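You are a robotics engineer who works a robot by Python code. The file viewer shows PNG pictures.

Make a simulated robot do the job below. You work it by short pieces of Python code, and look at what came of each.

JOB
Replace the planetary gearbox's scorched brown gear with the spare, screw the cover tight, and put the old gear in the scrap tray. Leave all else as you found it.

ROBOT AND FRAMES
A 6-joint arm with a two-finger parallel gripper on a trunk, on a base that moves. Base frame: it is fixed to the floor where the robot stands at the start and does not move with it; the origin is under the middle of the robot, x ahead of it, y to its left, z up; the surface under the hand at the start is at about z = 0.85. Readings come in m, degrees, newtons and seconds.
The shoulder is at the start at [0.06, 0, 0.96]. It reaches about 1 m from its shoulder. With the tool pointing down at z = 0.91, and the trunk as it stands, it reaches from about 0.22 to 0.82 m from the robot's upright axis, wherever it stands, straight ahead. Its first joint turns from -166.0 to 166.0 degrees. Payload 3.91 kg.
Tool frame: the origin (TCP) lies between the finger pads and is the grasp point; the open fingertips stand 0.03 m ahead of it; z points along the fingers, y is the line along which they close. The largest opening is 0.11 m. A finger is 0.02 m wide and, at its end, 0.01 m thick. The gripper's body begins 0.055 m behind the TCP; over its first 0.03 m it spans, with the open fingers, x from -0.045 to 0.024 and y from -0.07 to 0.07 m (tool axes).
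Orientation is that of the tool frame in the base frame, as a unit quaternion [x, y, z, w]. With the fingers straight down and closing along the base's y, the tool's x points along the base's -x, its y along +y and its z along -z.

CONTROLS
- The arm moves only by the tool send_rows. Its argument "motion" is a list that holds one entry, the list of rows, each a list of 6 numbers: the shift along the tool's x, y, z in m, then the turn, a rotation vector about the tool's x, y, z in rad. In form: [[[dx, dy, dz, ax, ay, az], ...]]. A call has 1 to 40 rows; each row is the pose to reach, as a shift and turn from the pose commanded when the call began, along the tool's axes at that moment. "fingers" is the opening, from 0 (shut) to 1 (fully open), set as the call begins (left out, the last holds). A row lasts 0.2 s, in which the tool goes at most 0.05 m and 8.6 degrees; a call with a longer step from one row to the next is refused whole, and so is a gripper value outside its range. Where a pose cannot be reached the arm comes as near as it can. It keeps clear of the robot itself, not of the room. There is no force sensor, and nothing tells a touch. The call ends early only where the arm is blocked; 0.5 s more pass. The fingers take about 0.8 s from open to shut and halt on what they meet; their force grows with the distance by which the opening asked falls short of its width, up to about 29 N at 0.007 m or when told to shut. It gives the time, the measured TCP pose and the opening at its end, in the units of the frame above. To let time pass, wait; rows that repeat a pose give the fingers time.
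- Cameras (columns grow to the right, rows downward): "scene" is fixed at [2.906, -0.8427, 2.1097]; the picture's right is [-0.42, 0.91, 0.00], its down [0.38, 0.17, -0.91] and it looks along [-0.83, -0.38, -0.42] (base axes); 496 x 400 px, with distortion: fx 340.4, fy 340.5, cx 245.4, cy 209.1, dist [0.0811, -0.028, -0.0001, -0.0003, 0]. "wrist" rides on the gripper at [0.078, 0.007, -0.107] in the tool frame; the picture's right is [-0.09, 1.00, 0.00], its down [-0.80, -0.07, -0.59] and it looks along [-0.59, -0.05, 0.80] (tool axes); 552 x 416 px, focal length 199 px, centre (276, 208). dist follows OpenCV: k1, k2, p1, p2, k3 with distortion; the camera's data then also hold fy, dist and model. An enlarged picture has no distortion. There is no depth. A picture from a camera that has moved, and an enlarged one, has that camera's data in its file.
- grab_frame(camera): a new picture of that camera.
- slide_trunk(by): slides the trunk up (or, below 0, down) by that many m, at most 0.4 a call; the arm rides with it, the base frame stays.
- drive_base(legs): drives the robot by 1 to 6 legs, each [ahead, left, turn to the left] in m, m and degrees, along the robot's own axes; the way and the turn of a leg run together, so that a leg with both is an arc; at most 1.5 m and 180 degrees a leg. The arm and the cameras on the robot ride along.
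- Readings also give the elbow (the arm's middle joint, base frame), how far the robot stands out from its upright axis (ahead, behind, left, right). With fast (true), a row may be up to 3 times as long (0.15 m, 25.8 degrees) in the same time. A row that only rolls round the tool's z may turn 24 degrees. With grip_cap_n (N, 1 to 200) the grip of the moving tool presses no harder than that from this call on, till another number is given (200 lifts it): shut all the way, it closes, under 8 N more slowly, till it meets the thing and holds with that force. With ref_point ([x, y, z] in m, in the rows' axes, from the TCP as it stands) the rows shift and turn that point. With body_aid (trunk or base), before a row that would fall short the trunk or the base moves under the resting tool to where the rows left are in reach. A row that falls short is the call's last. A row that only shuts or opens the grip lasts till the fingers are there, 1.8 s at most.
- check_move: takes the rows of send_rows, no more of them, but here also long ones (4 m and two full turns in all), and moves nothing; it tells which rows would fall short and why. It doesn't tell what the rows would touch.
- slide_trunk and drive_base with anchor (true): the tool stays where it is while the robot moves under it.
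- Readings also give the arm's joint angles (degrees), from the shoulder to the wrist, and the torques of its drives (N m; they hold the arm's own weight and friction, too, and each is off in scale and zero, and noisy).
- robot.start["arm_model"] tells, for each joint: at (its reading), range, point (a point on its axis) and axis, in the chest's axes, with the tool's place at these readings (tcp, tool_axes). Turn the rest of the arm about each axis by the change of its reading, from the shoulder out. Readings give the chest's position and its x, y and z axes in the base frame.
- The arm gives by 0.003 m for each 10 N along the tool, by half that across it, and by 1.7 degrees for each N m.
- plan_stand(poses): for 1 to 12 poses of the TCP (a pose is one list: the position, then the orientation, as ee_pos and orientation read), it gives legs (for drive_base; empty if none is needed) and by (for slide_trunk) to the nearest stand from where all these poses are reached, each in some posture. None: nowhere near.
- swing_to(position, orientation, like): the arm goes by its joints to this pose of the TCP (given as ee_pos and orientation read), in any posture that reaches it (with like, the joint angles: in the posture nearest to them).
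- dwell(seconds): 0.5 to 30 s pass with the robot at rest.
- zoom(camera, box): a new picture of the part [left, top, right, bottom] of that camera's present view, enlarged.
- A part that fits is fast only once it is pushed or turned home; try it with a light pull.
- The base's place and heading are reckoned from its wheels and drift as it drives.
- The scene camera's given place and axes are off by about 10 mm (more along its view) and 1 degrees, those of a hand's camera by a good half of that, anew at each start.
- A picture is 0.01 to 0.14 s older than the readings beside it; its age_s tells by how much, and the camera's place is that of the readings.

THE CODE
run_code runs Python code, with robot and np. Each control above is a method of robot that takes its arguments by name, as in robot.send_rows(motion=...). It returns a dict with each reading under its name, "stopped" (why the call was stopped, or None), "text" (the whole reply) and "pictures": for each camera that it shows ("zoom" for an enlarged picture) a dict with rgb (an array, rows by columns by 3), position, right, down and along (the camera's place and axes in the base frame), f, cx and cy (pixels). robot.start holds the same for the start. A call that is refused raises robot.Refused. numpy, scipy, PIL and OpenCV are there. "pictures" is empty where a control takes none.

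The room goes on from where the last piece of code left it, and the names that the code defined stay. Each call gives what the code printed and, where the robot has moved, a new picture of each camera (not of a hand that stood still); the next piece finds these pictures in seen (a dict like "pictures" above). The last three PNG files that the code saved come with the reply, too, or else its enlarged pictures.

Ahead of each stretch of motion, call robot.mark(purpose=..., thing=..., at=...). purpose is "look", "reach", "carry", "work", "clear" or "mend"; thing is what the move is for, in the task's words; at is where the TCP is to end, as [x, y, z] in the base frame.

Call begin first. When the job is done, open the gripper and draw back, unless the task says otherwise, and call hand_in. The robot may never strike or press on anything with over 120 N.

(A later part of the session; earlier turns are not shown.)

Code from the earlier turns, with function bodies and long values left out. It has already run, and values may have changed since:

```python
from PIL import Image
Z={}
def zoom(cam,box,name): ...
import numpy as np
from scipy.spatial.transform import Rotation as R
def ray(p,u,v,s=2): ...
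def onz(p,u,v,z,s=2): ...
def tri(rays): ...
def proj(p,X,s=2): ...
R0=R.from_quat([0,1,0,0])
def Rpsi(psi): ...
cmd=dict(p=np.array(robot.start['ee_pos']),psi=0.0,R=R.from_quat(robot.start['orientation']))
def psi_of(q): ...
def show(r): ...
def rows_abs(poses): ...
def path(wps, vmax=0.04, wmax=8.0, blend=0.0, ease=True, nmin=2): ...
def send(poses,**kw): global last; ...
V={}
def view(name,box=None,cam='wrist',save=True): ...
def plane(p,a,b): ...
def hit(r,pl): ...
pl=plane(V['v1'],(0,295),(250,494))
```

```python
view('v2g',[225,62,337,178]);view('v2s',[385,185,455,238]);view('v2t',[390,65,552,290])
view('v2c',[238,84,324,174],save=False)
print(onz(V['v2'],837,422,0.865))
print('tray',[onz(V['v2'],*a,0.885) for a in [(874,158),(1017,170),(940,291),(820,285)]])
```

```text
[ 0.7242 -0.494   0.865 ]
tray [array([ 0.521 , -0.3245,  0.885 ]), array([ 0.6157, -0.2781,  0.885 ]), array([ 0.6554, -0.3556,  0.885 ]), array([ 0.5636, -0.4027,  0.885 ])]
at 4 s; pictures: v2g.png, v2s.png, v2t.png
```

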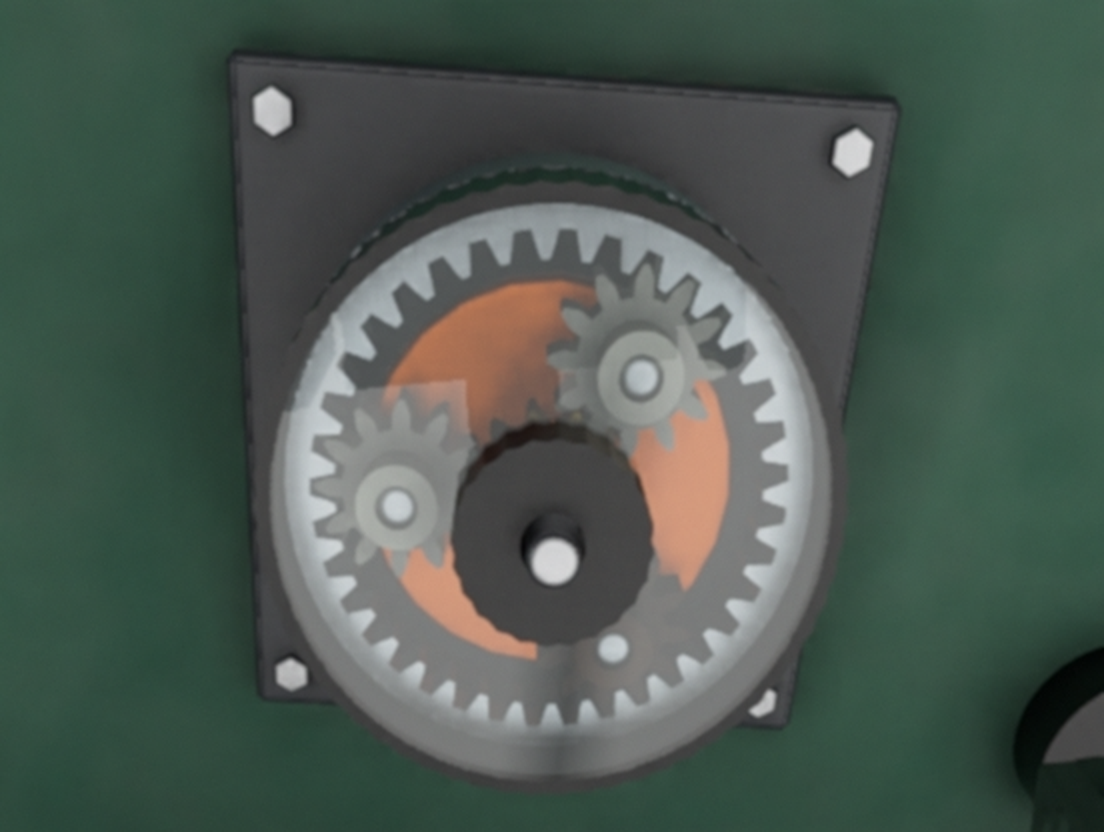

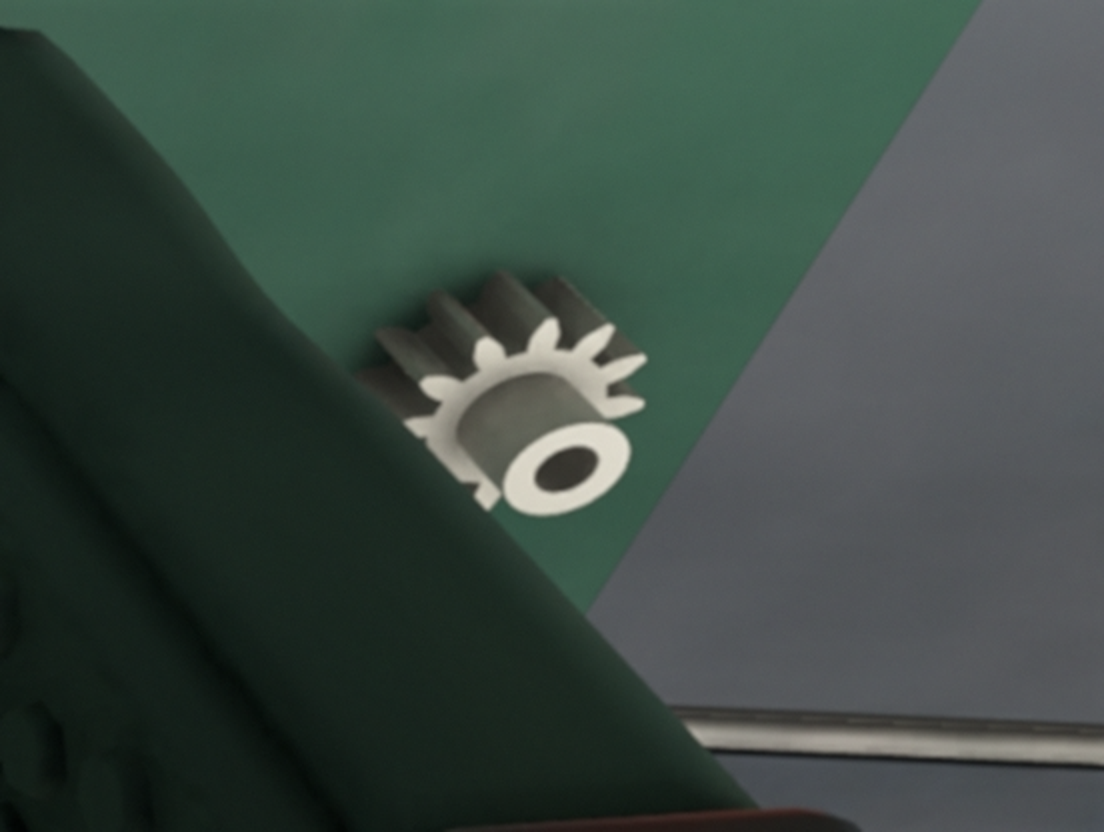

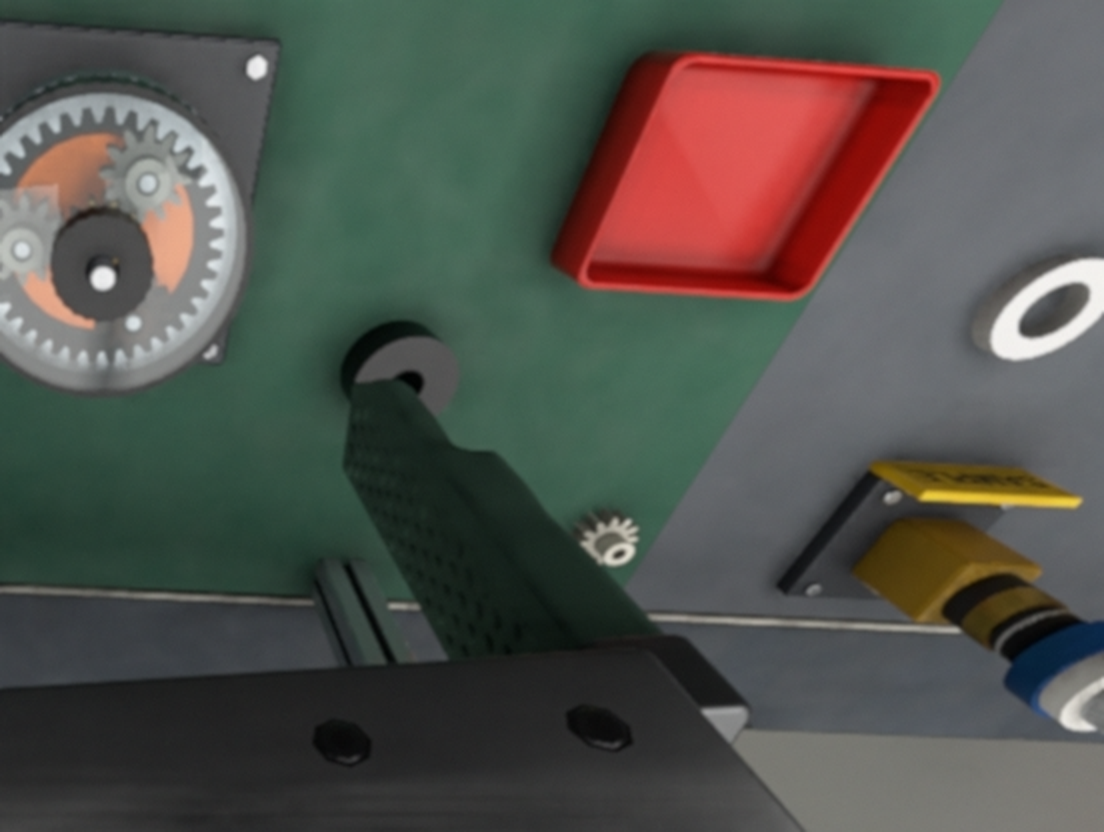

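```python
r=send(path([(0.362,-0.4885,1.06,-145)]))
p=view('v3')
def boxat(p,X,half):
    c=proj(p,X,1);return [max(0,c[0]-half),max(0,c[1]-half),min(552,c[0]+half),min(416,c[1]+half)]
view('v3g',boxat(p,(0.3626,-0.4885,0.9),72));view('v3c',boxat(p,(0.3626,-0.4885,0.93),50),save=False)
```

```text
t 7.2 stopped None pos [0.3632, -0.4874, 1.062] rot [   0.      0.   -145.31] w 0.1101
  q [51.6, 35.9, 0.0, 57.1, 0.1, 87.1, 93.7] tau [1.85, -20.25, 1.12, -9.28, -1.18, -0.04, -0.32] chest [0.0003, -0.0027, 0.9608] base [-0.0026, -0.0009, -0.1]
at 7 s; pictures: scene, wrist, v3.png, v3g.png
```

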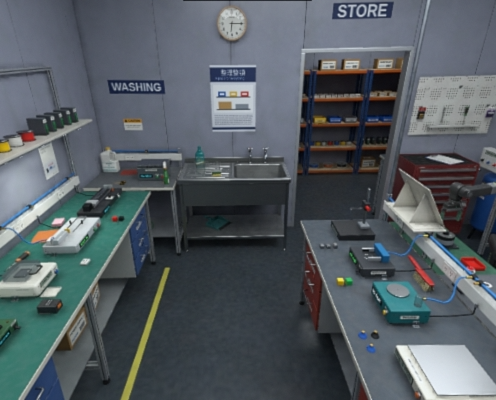

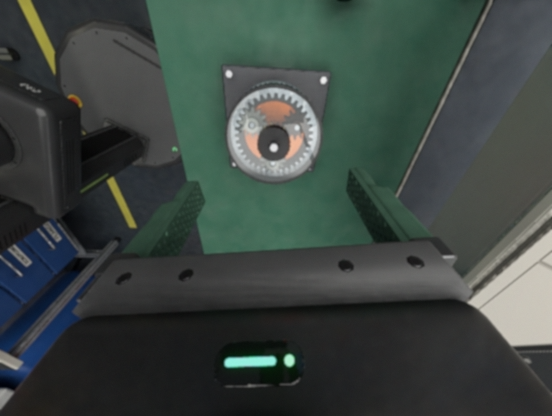

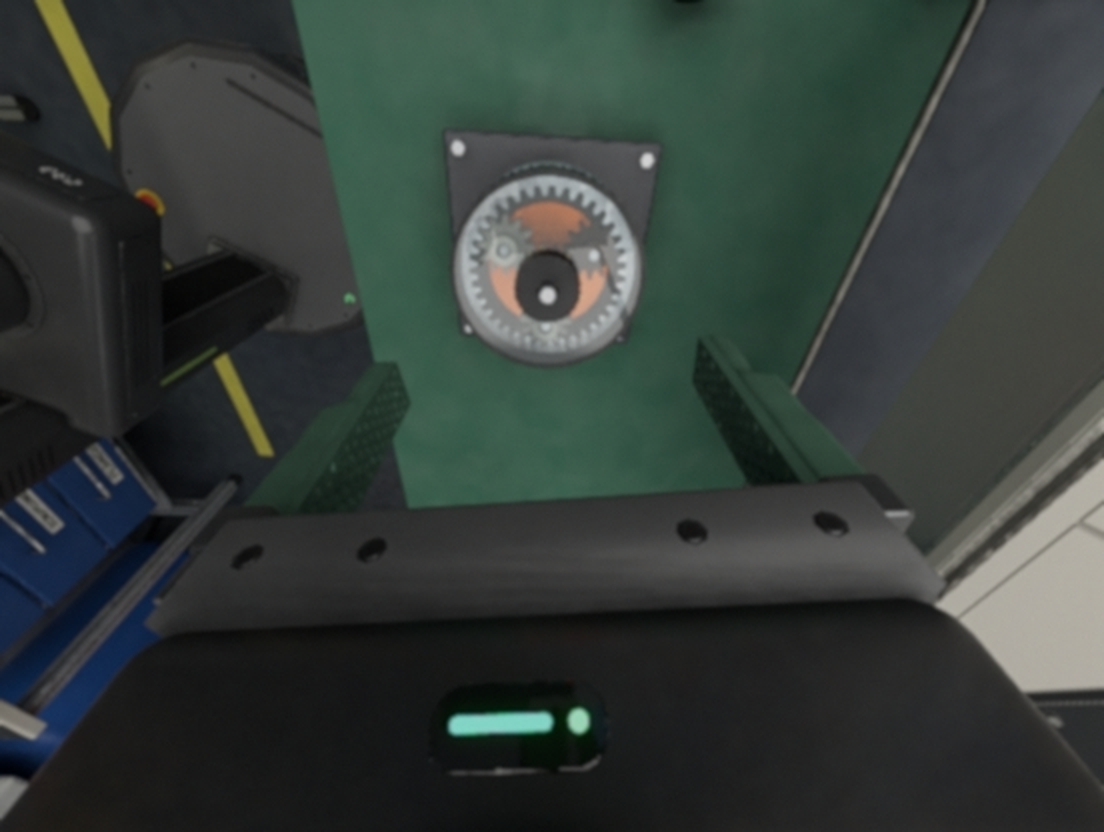

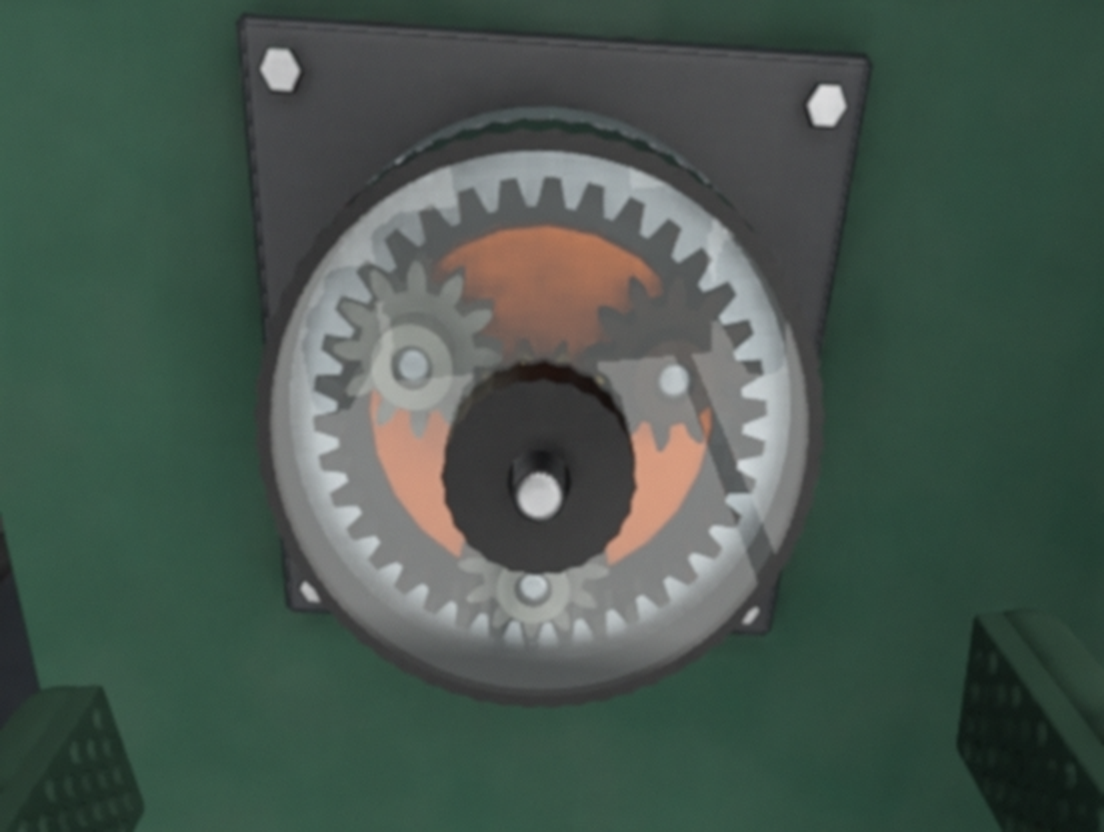

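```python
import cv2
from scipy.optimize import least_squares
from scipy import ndimage as ndi
def blob(p,u,v,rad=16,frac=0.5):
    g=p['rgb'].astype(float).mean(2);g=ndi.gaussian_filter(g,0.7)
    x,y=(u+.5)/2-.5,(v+.5)/2-.5
    yy,xx=np.mgrid[:g.shape[0],:g.shape[1]]
    rr=np.hypot(xx-x,yy-y)
    hi=np.median(g[rr<3]);lo=np.percentile(g[(rr<rad)&(rr>rad-3)],60)
    m=(g>lo+(hi-lo)*frac)&(rr<rad)
    lab,_=ndi.label(m);m=lab==lab[int(round(y)),int(round(x))]
    cy,cx=ndi.center_of_mass(m)
    return ((cx+.5)*2-.5,(cy+.5)*2-.5)
obs=[]
def add(vn,d,refine=True):
    for k,(u,v) in d.items():
        b=blob(V[vn],u,v,rad=17 if k[0] in 'BS' else 13,frac=0.6) if refine else (u,v)
        if np.hypot(b[0]-u,b[1]-v)>4: print('far',vn,k,b,(u,v)); b=(u,v)
        obs.append((vn,k,b))
add('v0c',dict(B1=(122,150),B2=(906,304),S=(541,510),P1=(452,299),P2=(694,407)))
add('v1g',dict(B0=(632,93),B1=(207,382),B2=(857,533),S=(545,612),P1=(469,443),P2=(680,554),P3=(482,666)))
add('v2g',dict(B0=(272,111),B1=(291,674),B2=(852,152),S=(554,562),P1=(397,506),P2=(642,377),P3=(613,649)))
add('v3g',dict(B2=(280,69),B3=(826,106),S=(539,495),P2=(411,365),P3=(674,380),P1=(533,586)))
def camtool(p):
    Rt=R.from_quat(p['q']);return Rt.inv().apply(p['position']-p['ee']),Rt.inv().apply(np.array([p['right'],p['down'],p['along']]))
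for k in ('v0c','v1g','v2g','v3g'): print(camtool(V[k])[0],camtool(V[k])[1].ravel())
def corr(p,c):
    # c: shift and turn of the camera, in its own axes
    A=np.array([p['right'],p['down'],p['along']]).T
    A=R.from_matrix(A).as_matrix()
    B=A@R.from_rotvec(c[3:6]).as_matrix()
    q=dict(p);q['position']=p['position']+A@c[:3];q['right'],q['down'],q['along']=B.T
    if len(c)>6: q['f']=p['f']*(1+c[6])
    return q
def ba(obs,verbose=True,posesig=None):
    names=sorted({k for _,k,_ in obs if sum(1 for o in obs if o[1]==k)>1})
    X0=[tri([ray(V[v],*b) for v,kk,b in obs if kk==k])[0] for k in names]
    ob=[o for o in obs if o[1] in names]
    def res(x):
        c=x[:6];X=x[6:].reshape(-1,3);out=[]
        C={v:corr(V[v],c) for v in {o[0] for o in ob}}
        for v,k,b in ob:
            P=X[names.index(k)];dz=(P-C[v]['position'])@C[v]['along']
            out+=list((proj(C[v],P)-b)/2/C[v]['f']*dz/0.0003)
        return np.r_[out,c[:3]/0.005,c[3:6]/np.radians(0.6)]
    s=least_squares(res,np.r_[np.zeros(6),np.ravel(X0)],x_scale=0.001)
    cov=np.linalg.inv(s.jac.T@s.jac);sd=np.sqrt(np.diag(cov))
    X=dict(zip(names,s.x[6:].reshape(-1,3)))
    if verbose:
        print('cam',s.x[:3]*1000,np.degrees(s.x[3:6]),'sd',sd[:3]*1000,np.degrees(sd[3:6]))
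        for i,k in enumerate(names): print(k,X[k],sd[6+3*i:9+3*i]*1000)
        e=s.fun[:-6].reshape(-1,2)*0.3
        for v in sorted({o[0] for o in ob}): print(v,'res mm',{o[1]:tuple(np.round(e[i],2).tolist()) for i,o in enumerate(ob) if o[0]==v})
    return s.x[:6],X
CC,X=ba(obs)
print((X['P1']+X['P2']+X['P3'])/3,(X['B1']+X['B2'])/2)
```

```text
[ 0.0769  0.0065 -0.1054] [-0.0881  0.9961 -0.0005 -0.7997 -0.0711 -0.5962 -0.5939 -0.0521  0.8028]
[ 0.0781  0.008  -0.1052] [-0.0884  0.9961 -0.0016 -0.8003 -0.072  -0.5952 -0.593  -0.0513  0.8035]
[ 0.0782  0.0061 -0.1066] [-0.0893  0.996  -0.0002 -0.8007 -0.072  -0.5948 -0.5924 -0.0529  0.8038]
[ 0.0767  0.0068 -0.1081] [-0.0879  0.9962  0.002  -0.8029 -0.0696 -0.592  -0.5895 -0.0537  0.8059]
cam [1.087  1.7156 2.0769] [0.5198 0.257  0.2321] sd [0.6954 2.9509 3.9929] [0.1636 0.1111 0.1082]
B0 [ 0.2848 -0.4589  0.8715] [0.4306 0.3713 5.5873]
B1 [ 0.3378 -0.5654  0.8703] [0.3335 0.3079 5.339 ]
B2 [ 0.3916 -0.4059  0.8702] [0.2847 0.5306 5.4194]
P1 [ 0.3379 -0.4993  0.9299] [0.2256 0.1815 5.1712]
P2 [ 0.3667 -0.456   0.9303] [0.2167 0.2403 5.1886]
P3 [ 0.3896 -0.5023  0.9303] [0.2283 0.216  5.2432]
S [ 0.3648 -0.4858  0.9589] [0.2306 0.183  5.1269]
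v0c res mm {'B1': (0.03, 0.1), 'B2': (-0.05, -0.08), 'S': (0.0, -0.03), 'P1': (0.01, 0.16), 'P2': (0.04, -0.02)}
v1g res mm {'B0': (0.1, -0.07), 'B1': (-0.16, -0.09), 'B2': (-0.03, 0.03), 'S': (-0.01, -0.03), 'P1': (-0.08, -0.22), 'P2': (0.04, -0.04), 'P3': (0.04, -0.07)}
v2g res mm {'B0': (0.01, 0.11), 'B1': (0.09, -0.1), 'B2': (0.09, 0.07), 'S': (0.1, 0.06), 'P1': (0.01, 0.07), 'P2': (-0.0, 0.1), 'P3': (0.04, 0.08)}
v3g res mm {'B2': (-0.13, 0.03), 'S': (-0.03, 0.05), 'P2': (-0.01, -0.0), 'P3': (-0.01, 0.01), 'P1': (-0.08, -0.11)}
[ 0.3647 -0.4858  0.9302] [ 0.3647 -0.4857  0.8702]
at 7 s; pictures: none, as the robot has not moved
```

```python
view('fl',[160,165,230,225]);view('fr',[330,155,400,215])
view('v3m',[440,200,552,416])
```

```text
at 7 s; pictures: fl.png, fr.png, v3m.png
```

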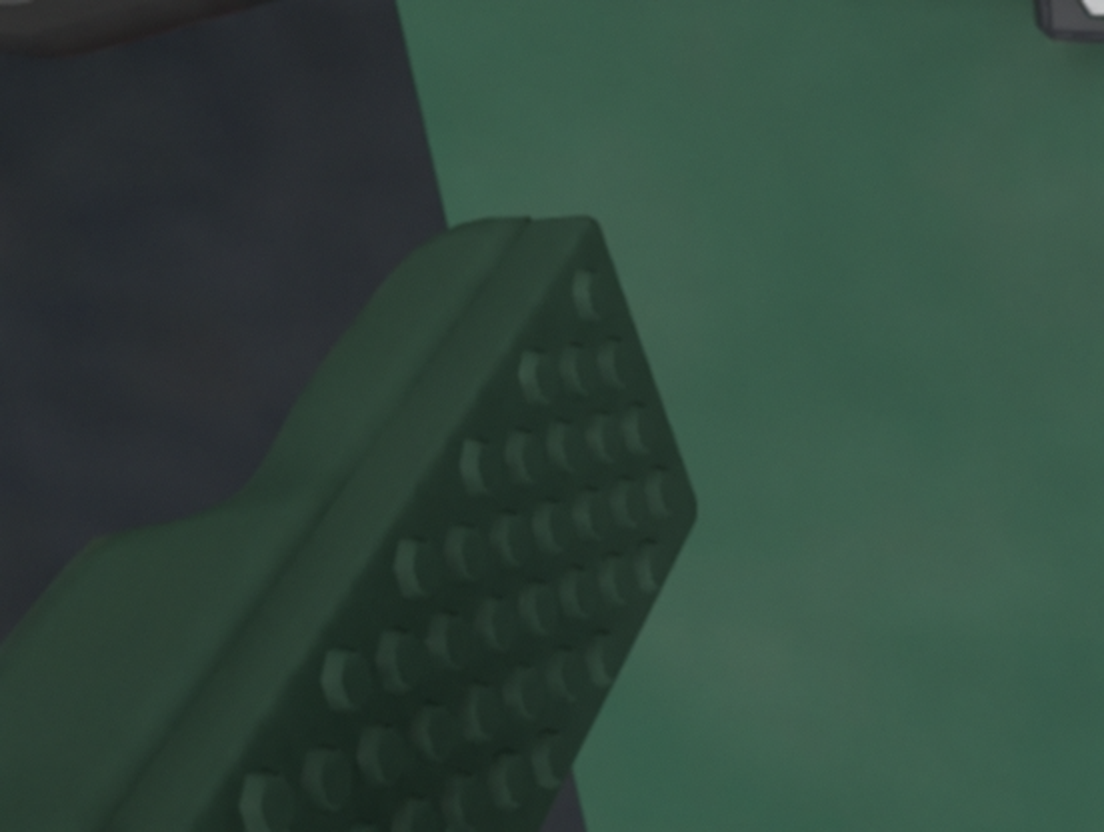

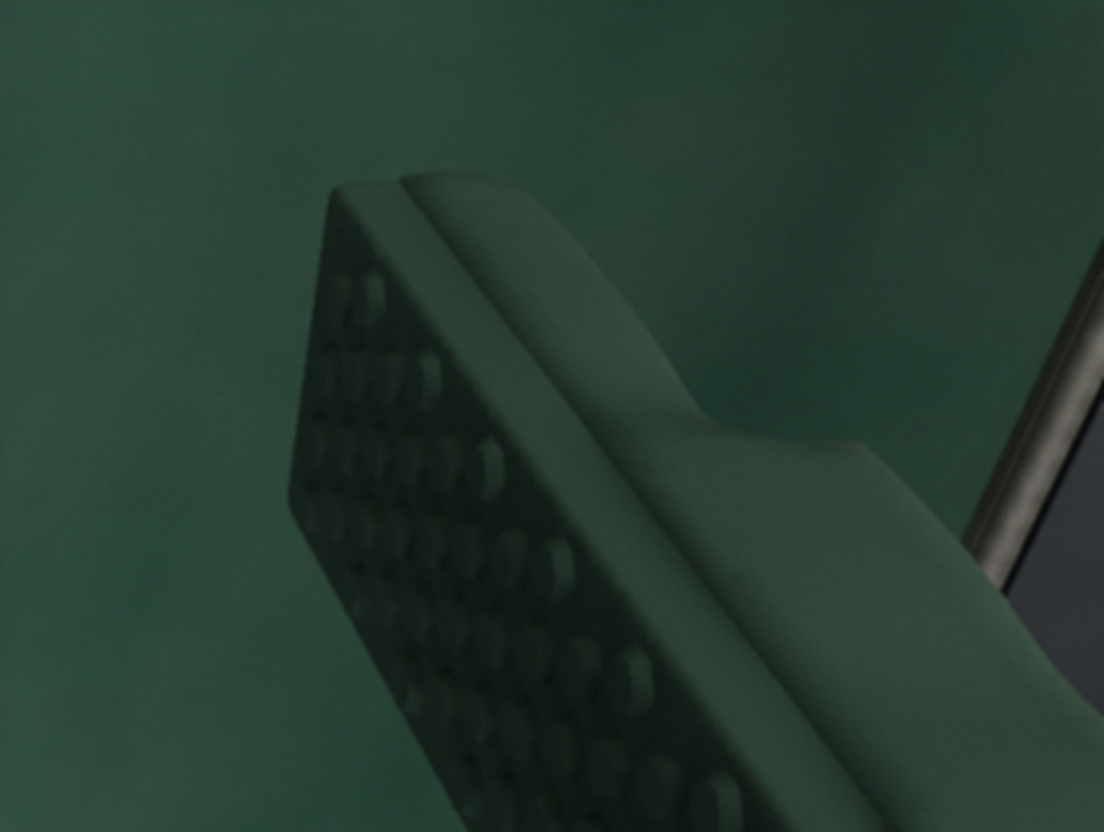

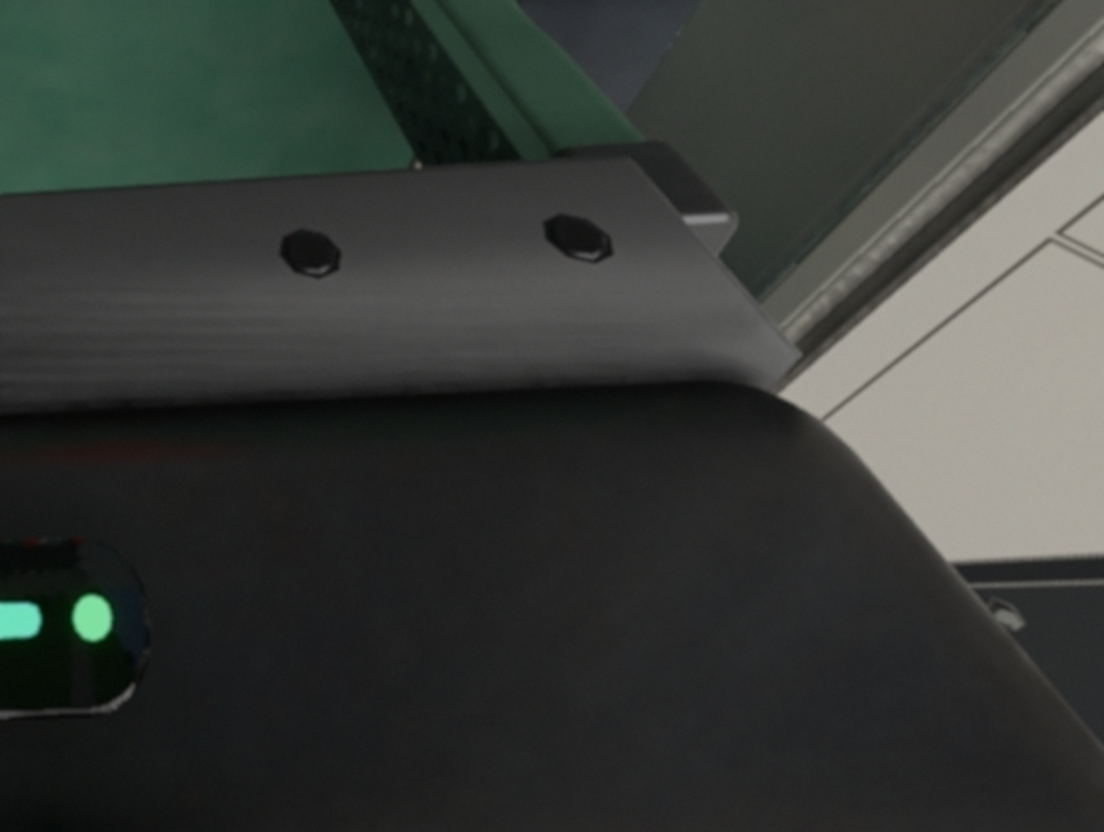

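```python
CT=[camtool(V[k]) for k in ('v0c','v1g','v2g','v3g')]
Tp=np.array([0.0778,0.007,-0.1067]);TA=R.from_matrix(np.mean([c[1] for c in CT],0).T)
def toolpose(p):
    A=R.from_matrix(np.array([p['right'],p['down'],p['along']]).T);Rt=A*TA.inv()
    return p['position']-Rt.apply(Tp),Rt
def intool(p):
    q=dict(p);q['position']=Tp.copy();q['right'],q['down'],q['along']=TA.as_matrix().T;return q
for k in ('v0c','v1g','v2g','v3g'): a,b=toolpose(V[k]);print(a,psi_of(b.as_quat()))
for vn,uv,y in [('fl',(596,213),-0.055),('fl',(700,510),-0.055),('fr',(333,185),0.055),('fr',(286,505),0.055)]:
    o,d=ray(corr(intool(V[vn]),CC),*uv);print(vn,'on y',o+d*(y-o[1])/d[1],'on z',o+d*(0.03-o[2])/d[2])
```

```text
[ 0.1808 -0.4903  1.1502] [ 0.0149 -0.0042  0.018 ]
[ 0.3099 -0.4855  1.1285] [0.0831 0.0588 0.0022]
[ 0.3542 -0.4865  1.1107] [ -0.1206  -0.1386 -54.9739]
[ 0.3624 -0.4875  1.0632] [   0.2015    0.2094 -145.2762]
fl on y [ 0.0105 -0.055   0.0256] on z [ 0.0083 -0.0571  0.03  ]
fl on y [-0.0086 -0.055   0.0253] on z [-0.0115 -0.0572  0.03  ]
fr on y [0.0105 0.055  0.0245] on z [0.0078 0.057  0.03  ]
fr on y [-0.009  0.055  0.025] on z [-0.0122  0.0568  0.03  ]
at 7 s; pictures: none, as the robot has not moved
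```

```python
FO=[('fl',(596,213),-0.055),('fl',(700,510),-0.055),('fr',(333,185),0.055),('fr',(286,505),0.055)]
def ba(obs,verbose=True):
    names=sorted({k for _,k,_ in obs if sum(1 for o in obs if o[1]==k)>1})
    X0=[tri([ray(V[v],*b) for v,kk,b in obs if kk==k])[0] for k in names]
    ob=[o for o in obs if o[1] in names]
    def res(x):
        c=x[:6];X=x[6:].reshape(-1,3);out=[]
        C={v:corr(V[v],c) for v in {o[0] for o in ob}}
        for v,k,b in ob:
            P=X[names.index(k)];dz=(P-C[v]['position'])@C[v]['along']
            out+=list((proj(C[v],P)-b)/2/C[v]['f']*dz/0.0003)
        F=[]
        for vn,uv,y in FO:
            o,d=ray(corr(intool(V[vn]),c),*uv);F.append(o+d*(y-o[1])/d[1])
        F=np.array(F)
        ex=[(F[:,2].mean()-0.03)/0.0005,(F[:2,2].mean()-F[2:,2].mean())/0.001,F[:,0].mean()/0.001]
        return np.r_[out,ex,c[:3]/0.005,c[3:6]/np.radians(0.6)]
    s=least_squares(res,np.r_[np.zeros(6),np.ravel(X0)],x_scale=0.001)
    cov=np.linalg.inv(s.jac.T@s.jac);sd=np.sqrt(np.diag(cov))
    X=dict(zip(names,s.x[6:].reshape(-1,3)))
    if verbose:
        print('cam',s.x[:3]*1000,np.degrees(s.x[3:6]),'sd',sd[:3]*1000,np.degrees(sd[3:6]),'ex',s.fun[-9:-6])
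        for i,k in enumerate(names): print(k,X[k],sd[6+3*i:9+3*i]*1000)
        e=s.fun[:-9].reshape(-1,2)*0.3
        for v in sorted({o[0] for o in ob}): print(v,'res mm',{o[1]:tuple(np.round(e[i],2).tolist()) for i,o in enumerate(ob) if o[0]==v})
    return s.x[:6],X
CC,X=ba(obs)
G=X['S'][:2].copy()
def C(n): return corr(V[n],CC)
def onaxis(n,u,v,ctr=None):
    ctr=G if ctr is None else ctr
    o,d=ray(C(n),u,v);t=((ctr-o[:2])@d[:2])/(d[:2]@d[:2]);return o+d*t
from PIL import ImageDraw
def overlay(n,circles=(),pts=(),name=None,gain=1.0,gamma=1.0,lines=()):
    p=C(n) if 'ee' in V[n] else V[n]
    a=(255*np.clip((p['rgb']/255.)**gamma*gain,0,1)).astype(np.uint8)
    im=Image.fromarray(a);im=im.resize((im.width*2,im.height*2),Image.LANCZOS);D=ImageDraw.Draw(im)
    for c,r_,col in circles:
        for t in np.radians(np.arange(0,360,5)):
            u,v=proj(p,np.array(c)+[r_*np.cos(t),r_*np.sin(t),0]);D.ellipse([u-1,v-1,u+1,v+1],fill=col)
    for c,col in pts:
        u,v=proj(p,c);D.line([u-5,v,u+5,v],fill=col);D.line([u,v-5,u,v+5],fill=col)
    for L,col in lines:
        D.line([tuple(proj(p,c)) for c in L],fill=col)
    im.save((name or n)+'_o.png')
def circ(n,near,far):
    # circle on the gearbox axis through the nearest and farthest picture points
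    best=None
    for z in np.arange(0.85,0.97,0.0001):
        a=np.linalg.norm(onz(C(n),*near,z)[:2]-G);b=np.linalg.norm(onz(C(n),*far,z)[:2]-G)
        if best is None or abs(a-b)<best[0]: best=(abs(a-b),round(z,4),round(a,4))
    return best[1:]
print('knob top',circ('v0c',(540,398),(541,558)),circ('v1g',(545,509),(545,677)),circ('v3g',(540,380),(540,573)))
print('rim top',circ('v0c',(540,170),(540,654)),circ('v1g',(545,295),(545,790)))
for z in (0.935,0.938,0.94,0.942):print(z,'knob base r',np.linalg.norm(onz(C('v0c'),540,352,z)[:2]-G),'faint',np.linalg.norm(onz(C('v0c'),540,305,z-0.01)[:2]-G))
for z in (0.91,0.915,0.92):print(z,'rim low r',np.linalg.norm(onz(C('v0c'),540,90,z)[:2]-G))
```

```text
cam [ 0.8546 -0.9102  5.9944] [0.5832 0.2916 0.2591] sd [0.3746 0.5763 0.4359] [0.138  0.0663 0.0857] ex [-0.0978  0.1571  0.776 ]
B0 [ 0.2847 -0.4588  0.8662] [0.4024 0.3226 2.0742]
B1 [ 0.3378 -0.5654  0.865 ] [0.3263 0.3046 1.4383]
B2 [ 0.3916 -0.4058  0.8649] [0.2714 0.4498 1.5819]
P1 [ 0.3379 -0.4993  0.9248] [0.2037 0.1754 1.0356]
P2 [ 0.3666 -0.456   0.9252] [0.2114 0.2204 1.0843]
P3 [ 0.3895 -0.5023  0.9253] [0.2243 0.215  1.2574]
S [ 0.3647 -0.4858  0.9539] [0.2084 0.1808 0.9351]
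v0c res mm {'B1': (0.0, 0.1), 'B2': (-0.04, -0.08), 'S': (0.01, 0.0), 'P1': (0.01, 0.18), 'P2': (0.05, 0.0)}
v1g res mm {'B0': (0.09, -0.07), 'B1': (-0.13, -0.07), 'B2': (-0.04, 0.05), 'S': (0.0, -0.06), 'P1': (-0.07, -0.23), 'P2': (0.05, -0.05), 'P3': (0.04, -0.05)}
v2g res mm {'B0': (0.01, 0.1), 'B1': (0.08, -0.11), 'B2': (0.05, 0.07), 'S': (0.09, 0.02), 'P1': (0.0, 0.05), 'P2': (-0.01, 0.07), 'P3': (0.02, 0.06)}
v3g res mm {'B2': (-0.13, 0.02), 'S': (0.02, 0.05), 'P2': (0.03, -0.0), 'P3': (0.0, 0.01), 'P1': (-0.06, -0.11)}
knob top (np.float64(0.9454), np.float64(0.0186)) (np.float64(0.9454), np.float64(0.0188)) (np.float64(0.9455), np.float64(0.0185))
rim top (np.float64(0.9316), np.float64(0.0566)) (np.float64(0.9312), np.float64(0.0561))
0.935 knob base r 0.020809094645997502 faint 0.023862708170603774
0.938 knob base r 0.023058633675214994 faint 0.026012513045233783
0.94 knob base r 0.024559025309093784 faint 0.027446573996052593
0.942 knob base r 0.0260598634296636 faint 0.028881201868412993
0.91 rim low r 0.059576349843548926
0.915 rim low r 0.062482516451705564
0.92 rim low r 0.06538994446161307
at 7 s; pictures: none, as the robot has not moved
```

```python
def tp(name=None):
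    p=V[name] if name else view('_t',save=False)
    a,b=toolpose(p);M=(b*R0.inv()).as_euler('ZYX',degrees=True)
    print('true tcp',a,'err mm',((a-cmd['p'])*1000).round(2),'yaw err',round((M[0]-cmd['psi']+180)%360-180,2),'tilt',M[1:].round(2));return a,b
robot.mark(purpose='reach',thing="gearbox cover's knob",at=[G[0],G[1],0.964])
r=send(path([(G[0],G[1],0.985,-218)]),fingers=0.55)
p=view('v4');tp('v4')
view('v4g',boxat(p,(G[0],G[1],0.92),90))
```

```text
t 9.8 stopped None pos [0.3665, -0.4861, 0.987] rot [ -0.15  -0.15 141.93] w 0.0606
  q [51.2, 38.7, 0.0, 65.0, 0.1, 76.3, 166.8] tau [0.6, -21.87, 1.02, -8.32, -1.19, -0.23, -0.2] chest [0.0003, -0.0029, 0.9608] base [-0.0026, -0.0009, -0.1]
true tcp [ 0.3661 -0.4853  0.9859] err mm [1.35 0.58 0.94] yaw err -0.07 tilt [-0.02 -0.09]
at 10 s; pictures: scene, wrist, v4.png, v4g.png
```

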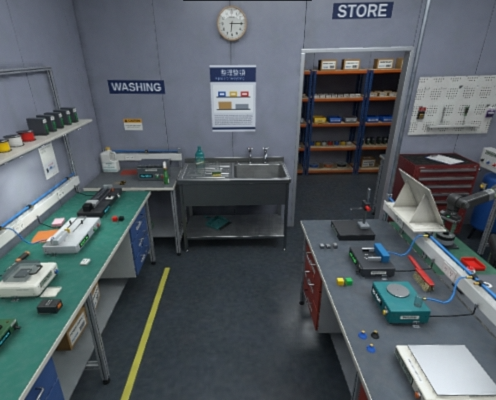

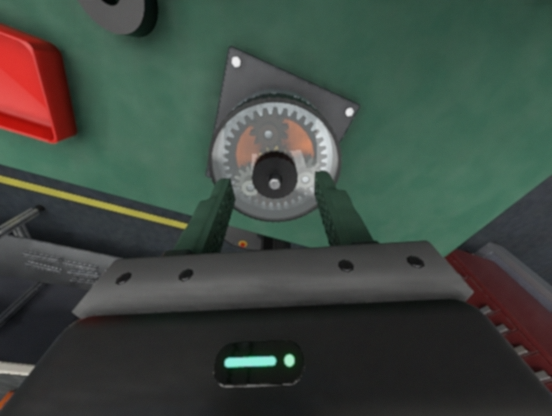

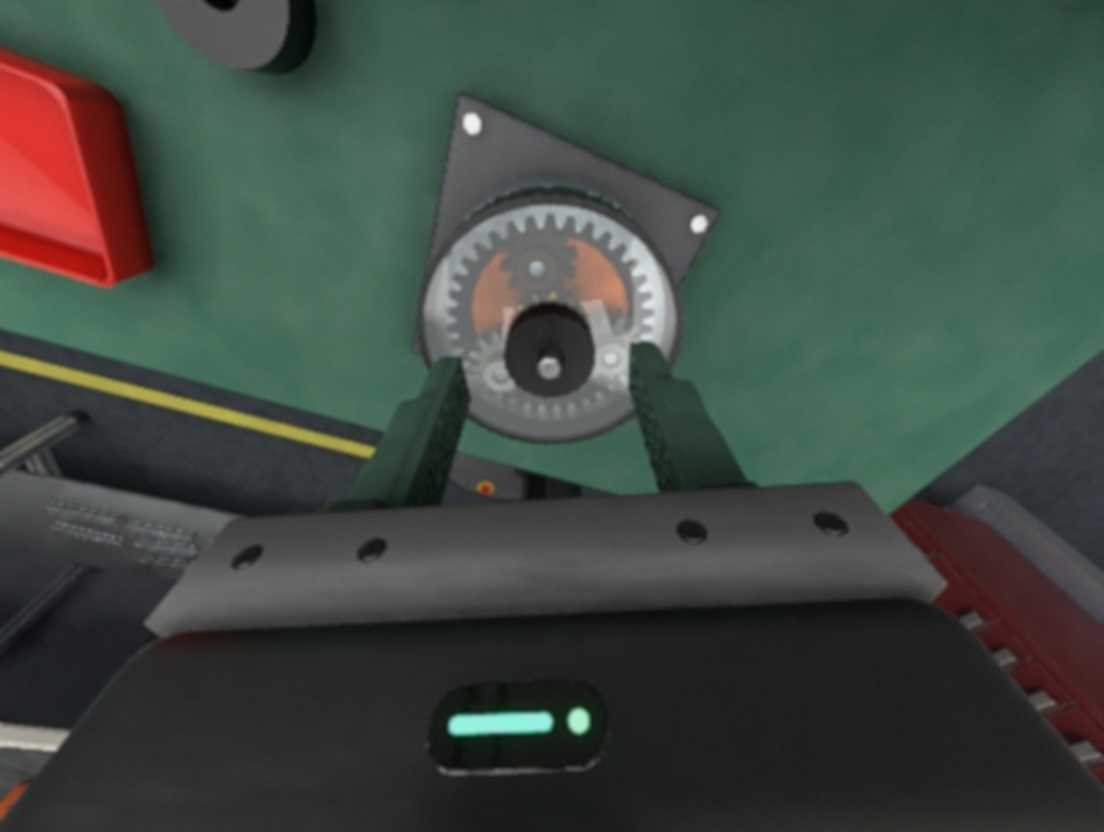

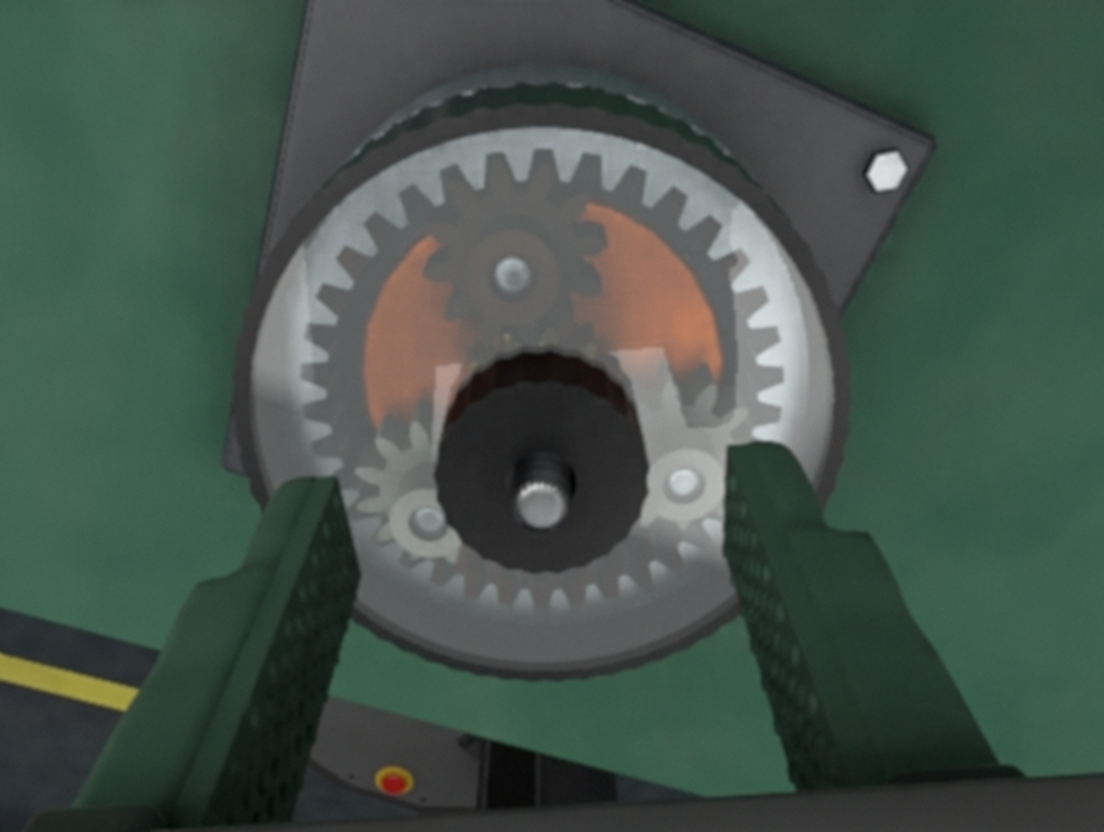

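```python
add('v4g',dict(B1=(886,171),P3=(512,274),P1=(684,481),S=(542,504)))
CC,X=ba(obs,False);print(X['S'],X['P3']);G=(X['S'][:2]+(X['P1']+X['P2']+X['P3'])[:2]/3)/2;print(G)
cmd['p']=cmd['p']+np.array([0.001,0.0005,0.0008])
r=send(path([(G[0],G[1],0.964,-218)],vmax=0.015))
tp()
r=send([(cmd['p'],cmd['psi'])],fingers=0.0)
p=view('v5');tp('v5');view('v5g',boxat(p,(G[0],G[1],0.92),90))
```

```text
[ 0.3649 -0.486   0.9521] [ 0.3899 -0.5025  0.9231]
[ 0.3649 -0.4859]
t 10.8 stopped None pos [0.3656, -0.484, 0.9657] rot [ -0.15  -0.15 141.93] w 0.0606
  q [51.2, 39.7, 0.0, 66.9, 0.1, 73.3, 166.7] tau [1.23, -21.48, 0.56, -8.87, -1.06, -0.1, -0.25] chest [0.0004, -0.0029, 0.9608] base [-0.0026, -0.0009, -0.1]
true tcp [ 0.3637 -0.4837  0.9655] err mm [-1.13  2.2   1.46] yaw err 0.09 tilt [ 0.03 -0.05]
t 12.0 stopped None pos [0.3647, -0.4855, 0.9648] rot [ -0.    -0.15 141.93] w 0.0368
  q [51.3, 39.7, 0.0, 67.0, 0.1, 73.3, 166.7] tau [-0.32, -22.07, 0.69, -7.58, -0.5, 0.51, -0.19] chest [-0.0003, -0.0014, 0.9601] base [-0.0026, -0.001, -0.1]
true tcp [ 0.364  -0.4852  0.9643] err mm [-0.81  0.78  0.35] yaw err 0.07 tilt [-0.17 -0.14]
at 12 s; pictures: scene, wrist, v5.png, v5g.png
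```

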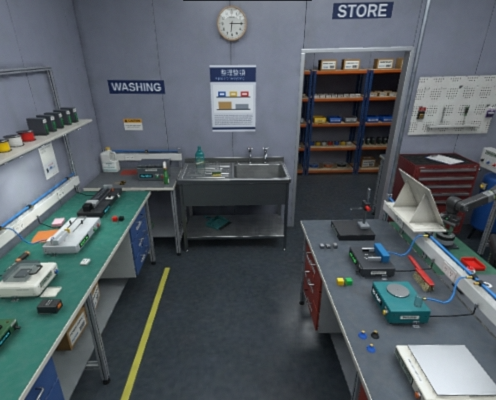

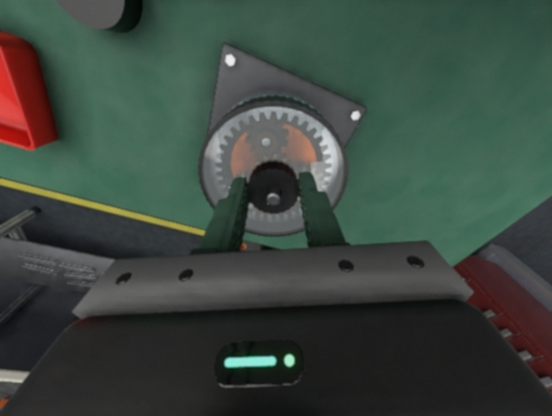

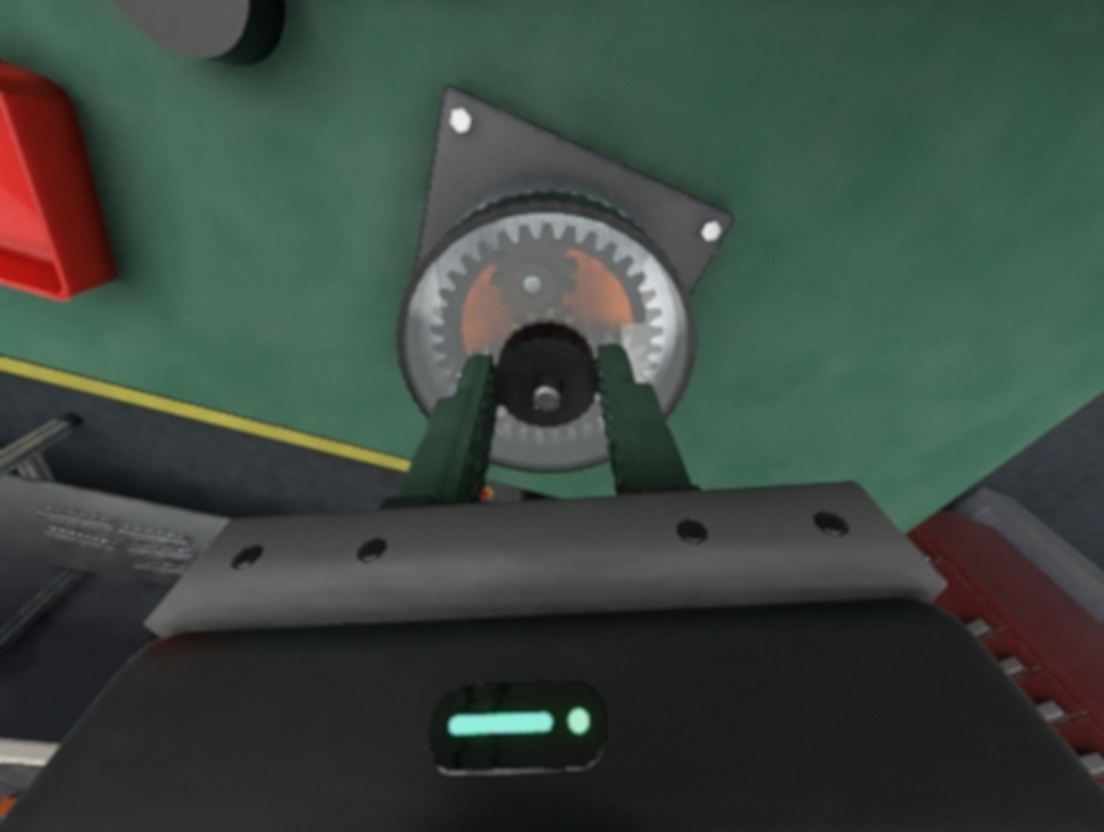

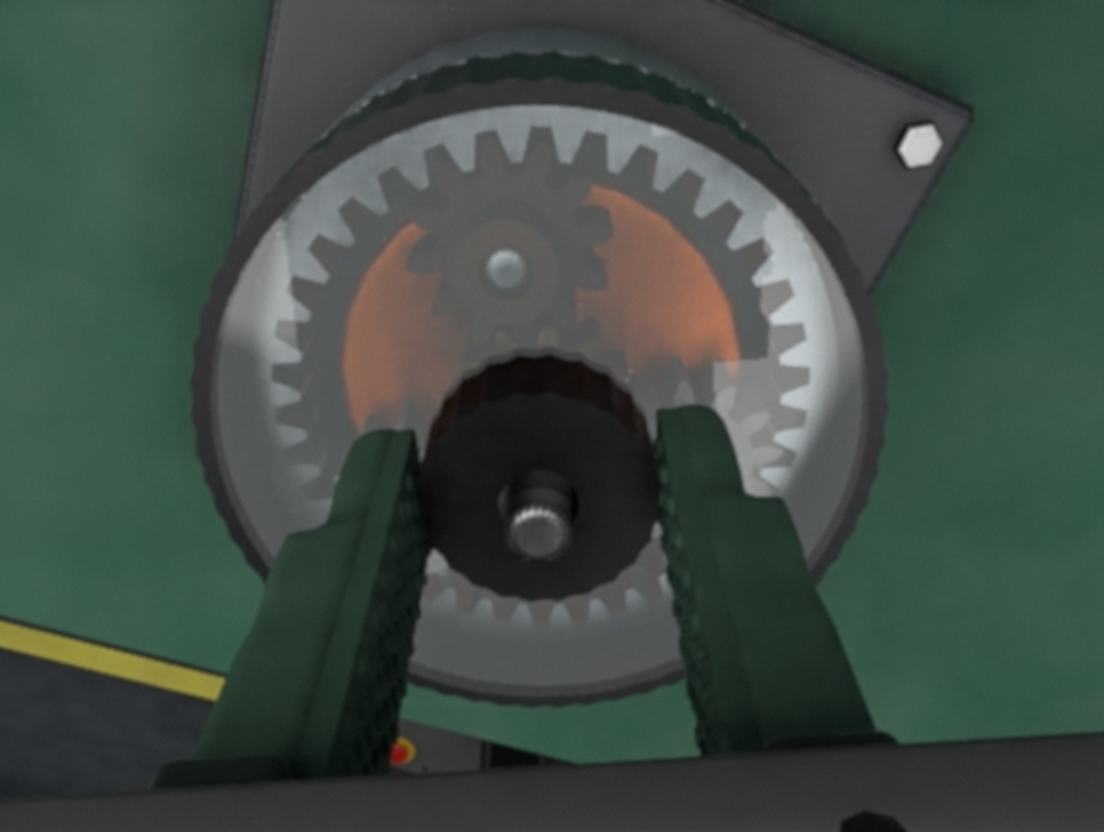

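```python
robot.mark(purpose='work',thing='unscrew the gearbox cover',at=[G[0],G[1],0.967])
r=send(path([(G[0],G[1],0.9655,-68)]))
p=view('v6');tp('v6');view('v6g',boxat(p,(G[0],G[1],0.92),90))
```

```text
t 16.6 stopped None pos [0.3668, -0.4861, 0.9656] rot [  0.     0.   -67.83] w 0.0368
  q [51.2, 39.8, 0.0, 66.7, -0.2, 73.4, 16.5] tau [0.65, -22.87, 0.92, -8.35, -0.78, 0.36, -0.24] chest [-0.0001, -0.0012, 0.96] base [-0.0026, -0.0009, -0.1]
true tcp [ 0.3666 -0.4867  0.9649] err mm [ 1.74 -0.71 -0.6 ] yaw err 0.38 tilt [ 0.01 -0.09]
at 17 s; pictures: scene, wrist, v6.png, v6g.png
```

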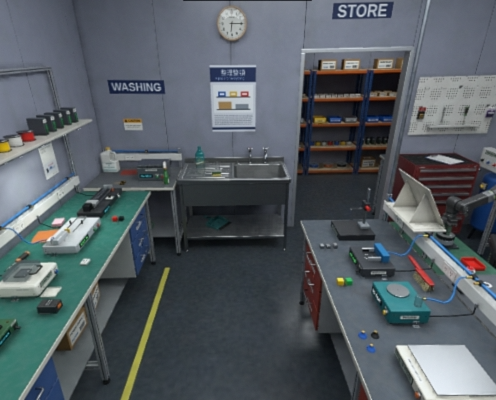

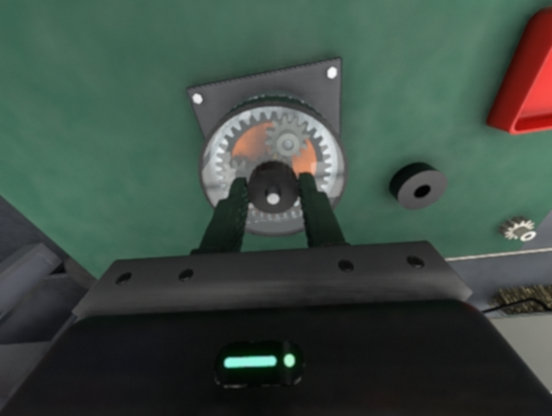

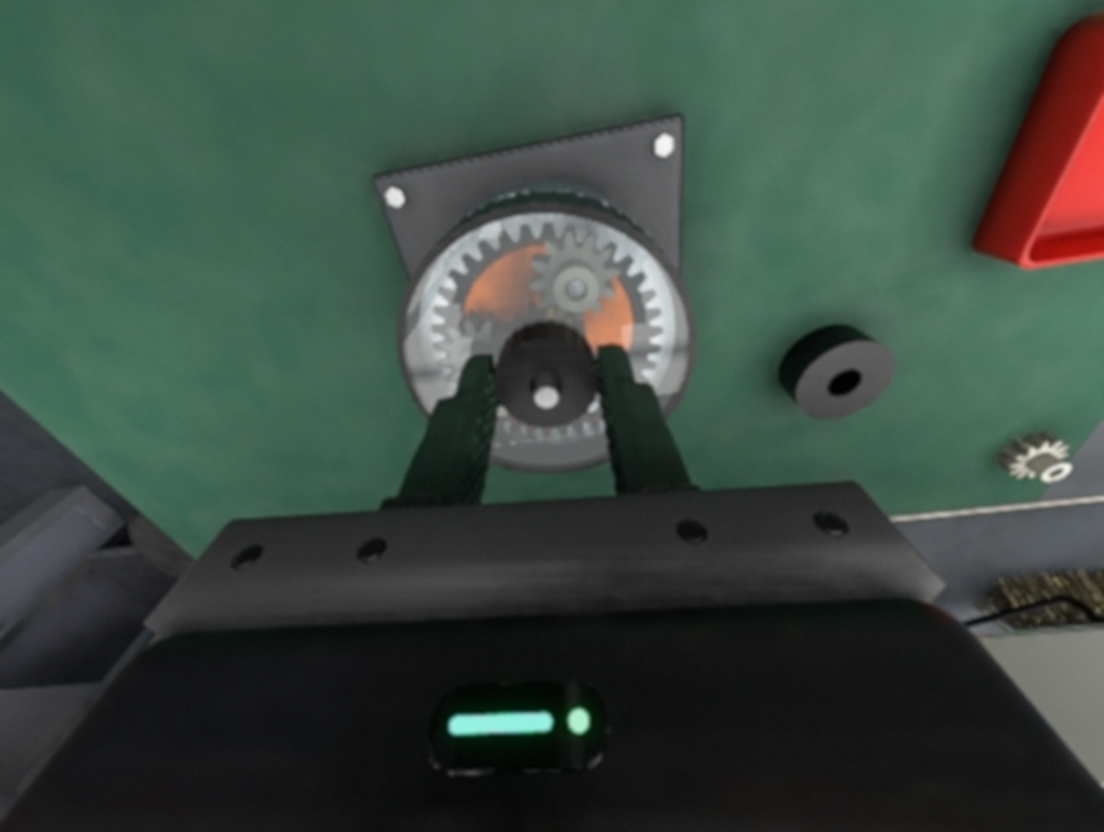

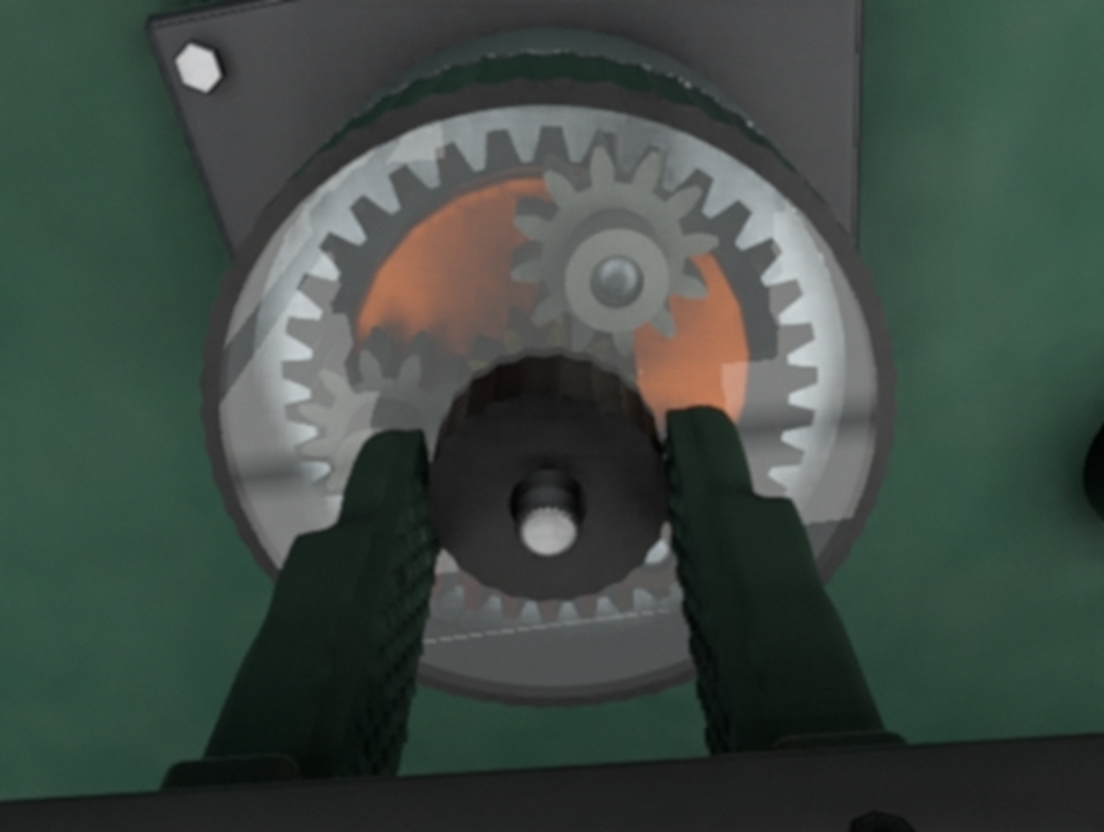

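```python
view('v6s',[485,203,552,256]);view('v6t',[380,0,552,215],save=False);view('v6w',[180,50,370,240],save=False)
r=send(path([(G[0],G[1],0.9675,112)]))
p=view('v7');tp('v7');view('v7g',boxat(p,(G[0],G[1],0.92),90));view('v7w',[180,50,370,240],save=False)
```

```text
t 21.7 stopped None pos [0.3654, -0.4848, 0.9672] rot [  0.27  -0.41 112.17] w 0.0368
  q [51.3, 39.9, 0.0, 66.5, 0.2, 73.9, -163.6] tau [1.54, -22.01, 0.76, -9.86, -1.24, -0.91, -0.22] chest [0.0006, -0.0016, 0.9584] base [-0.0026, -0.0009, -0.1]
true tcp [ 0.3646 -0.4846  0.9661] err mm [-0.23  1.35 -1.45] yaw err 0.3 tilt [-0.33  0.  ]
at 22 s; pictures: scene, wrist, v6s.png, v7.png, v7g.png
```

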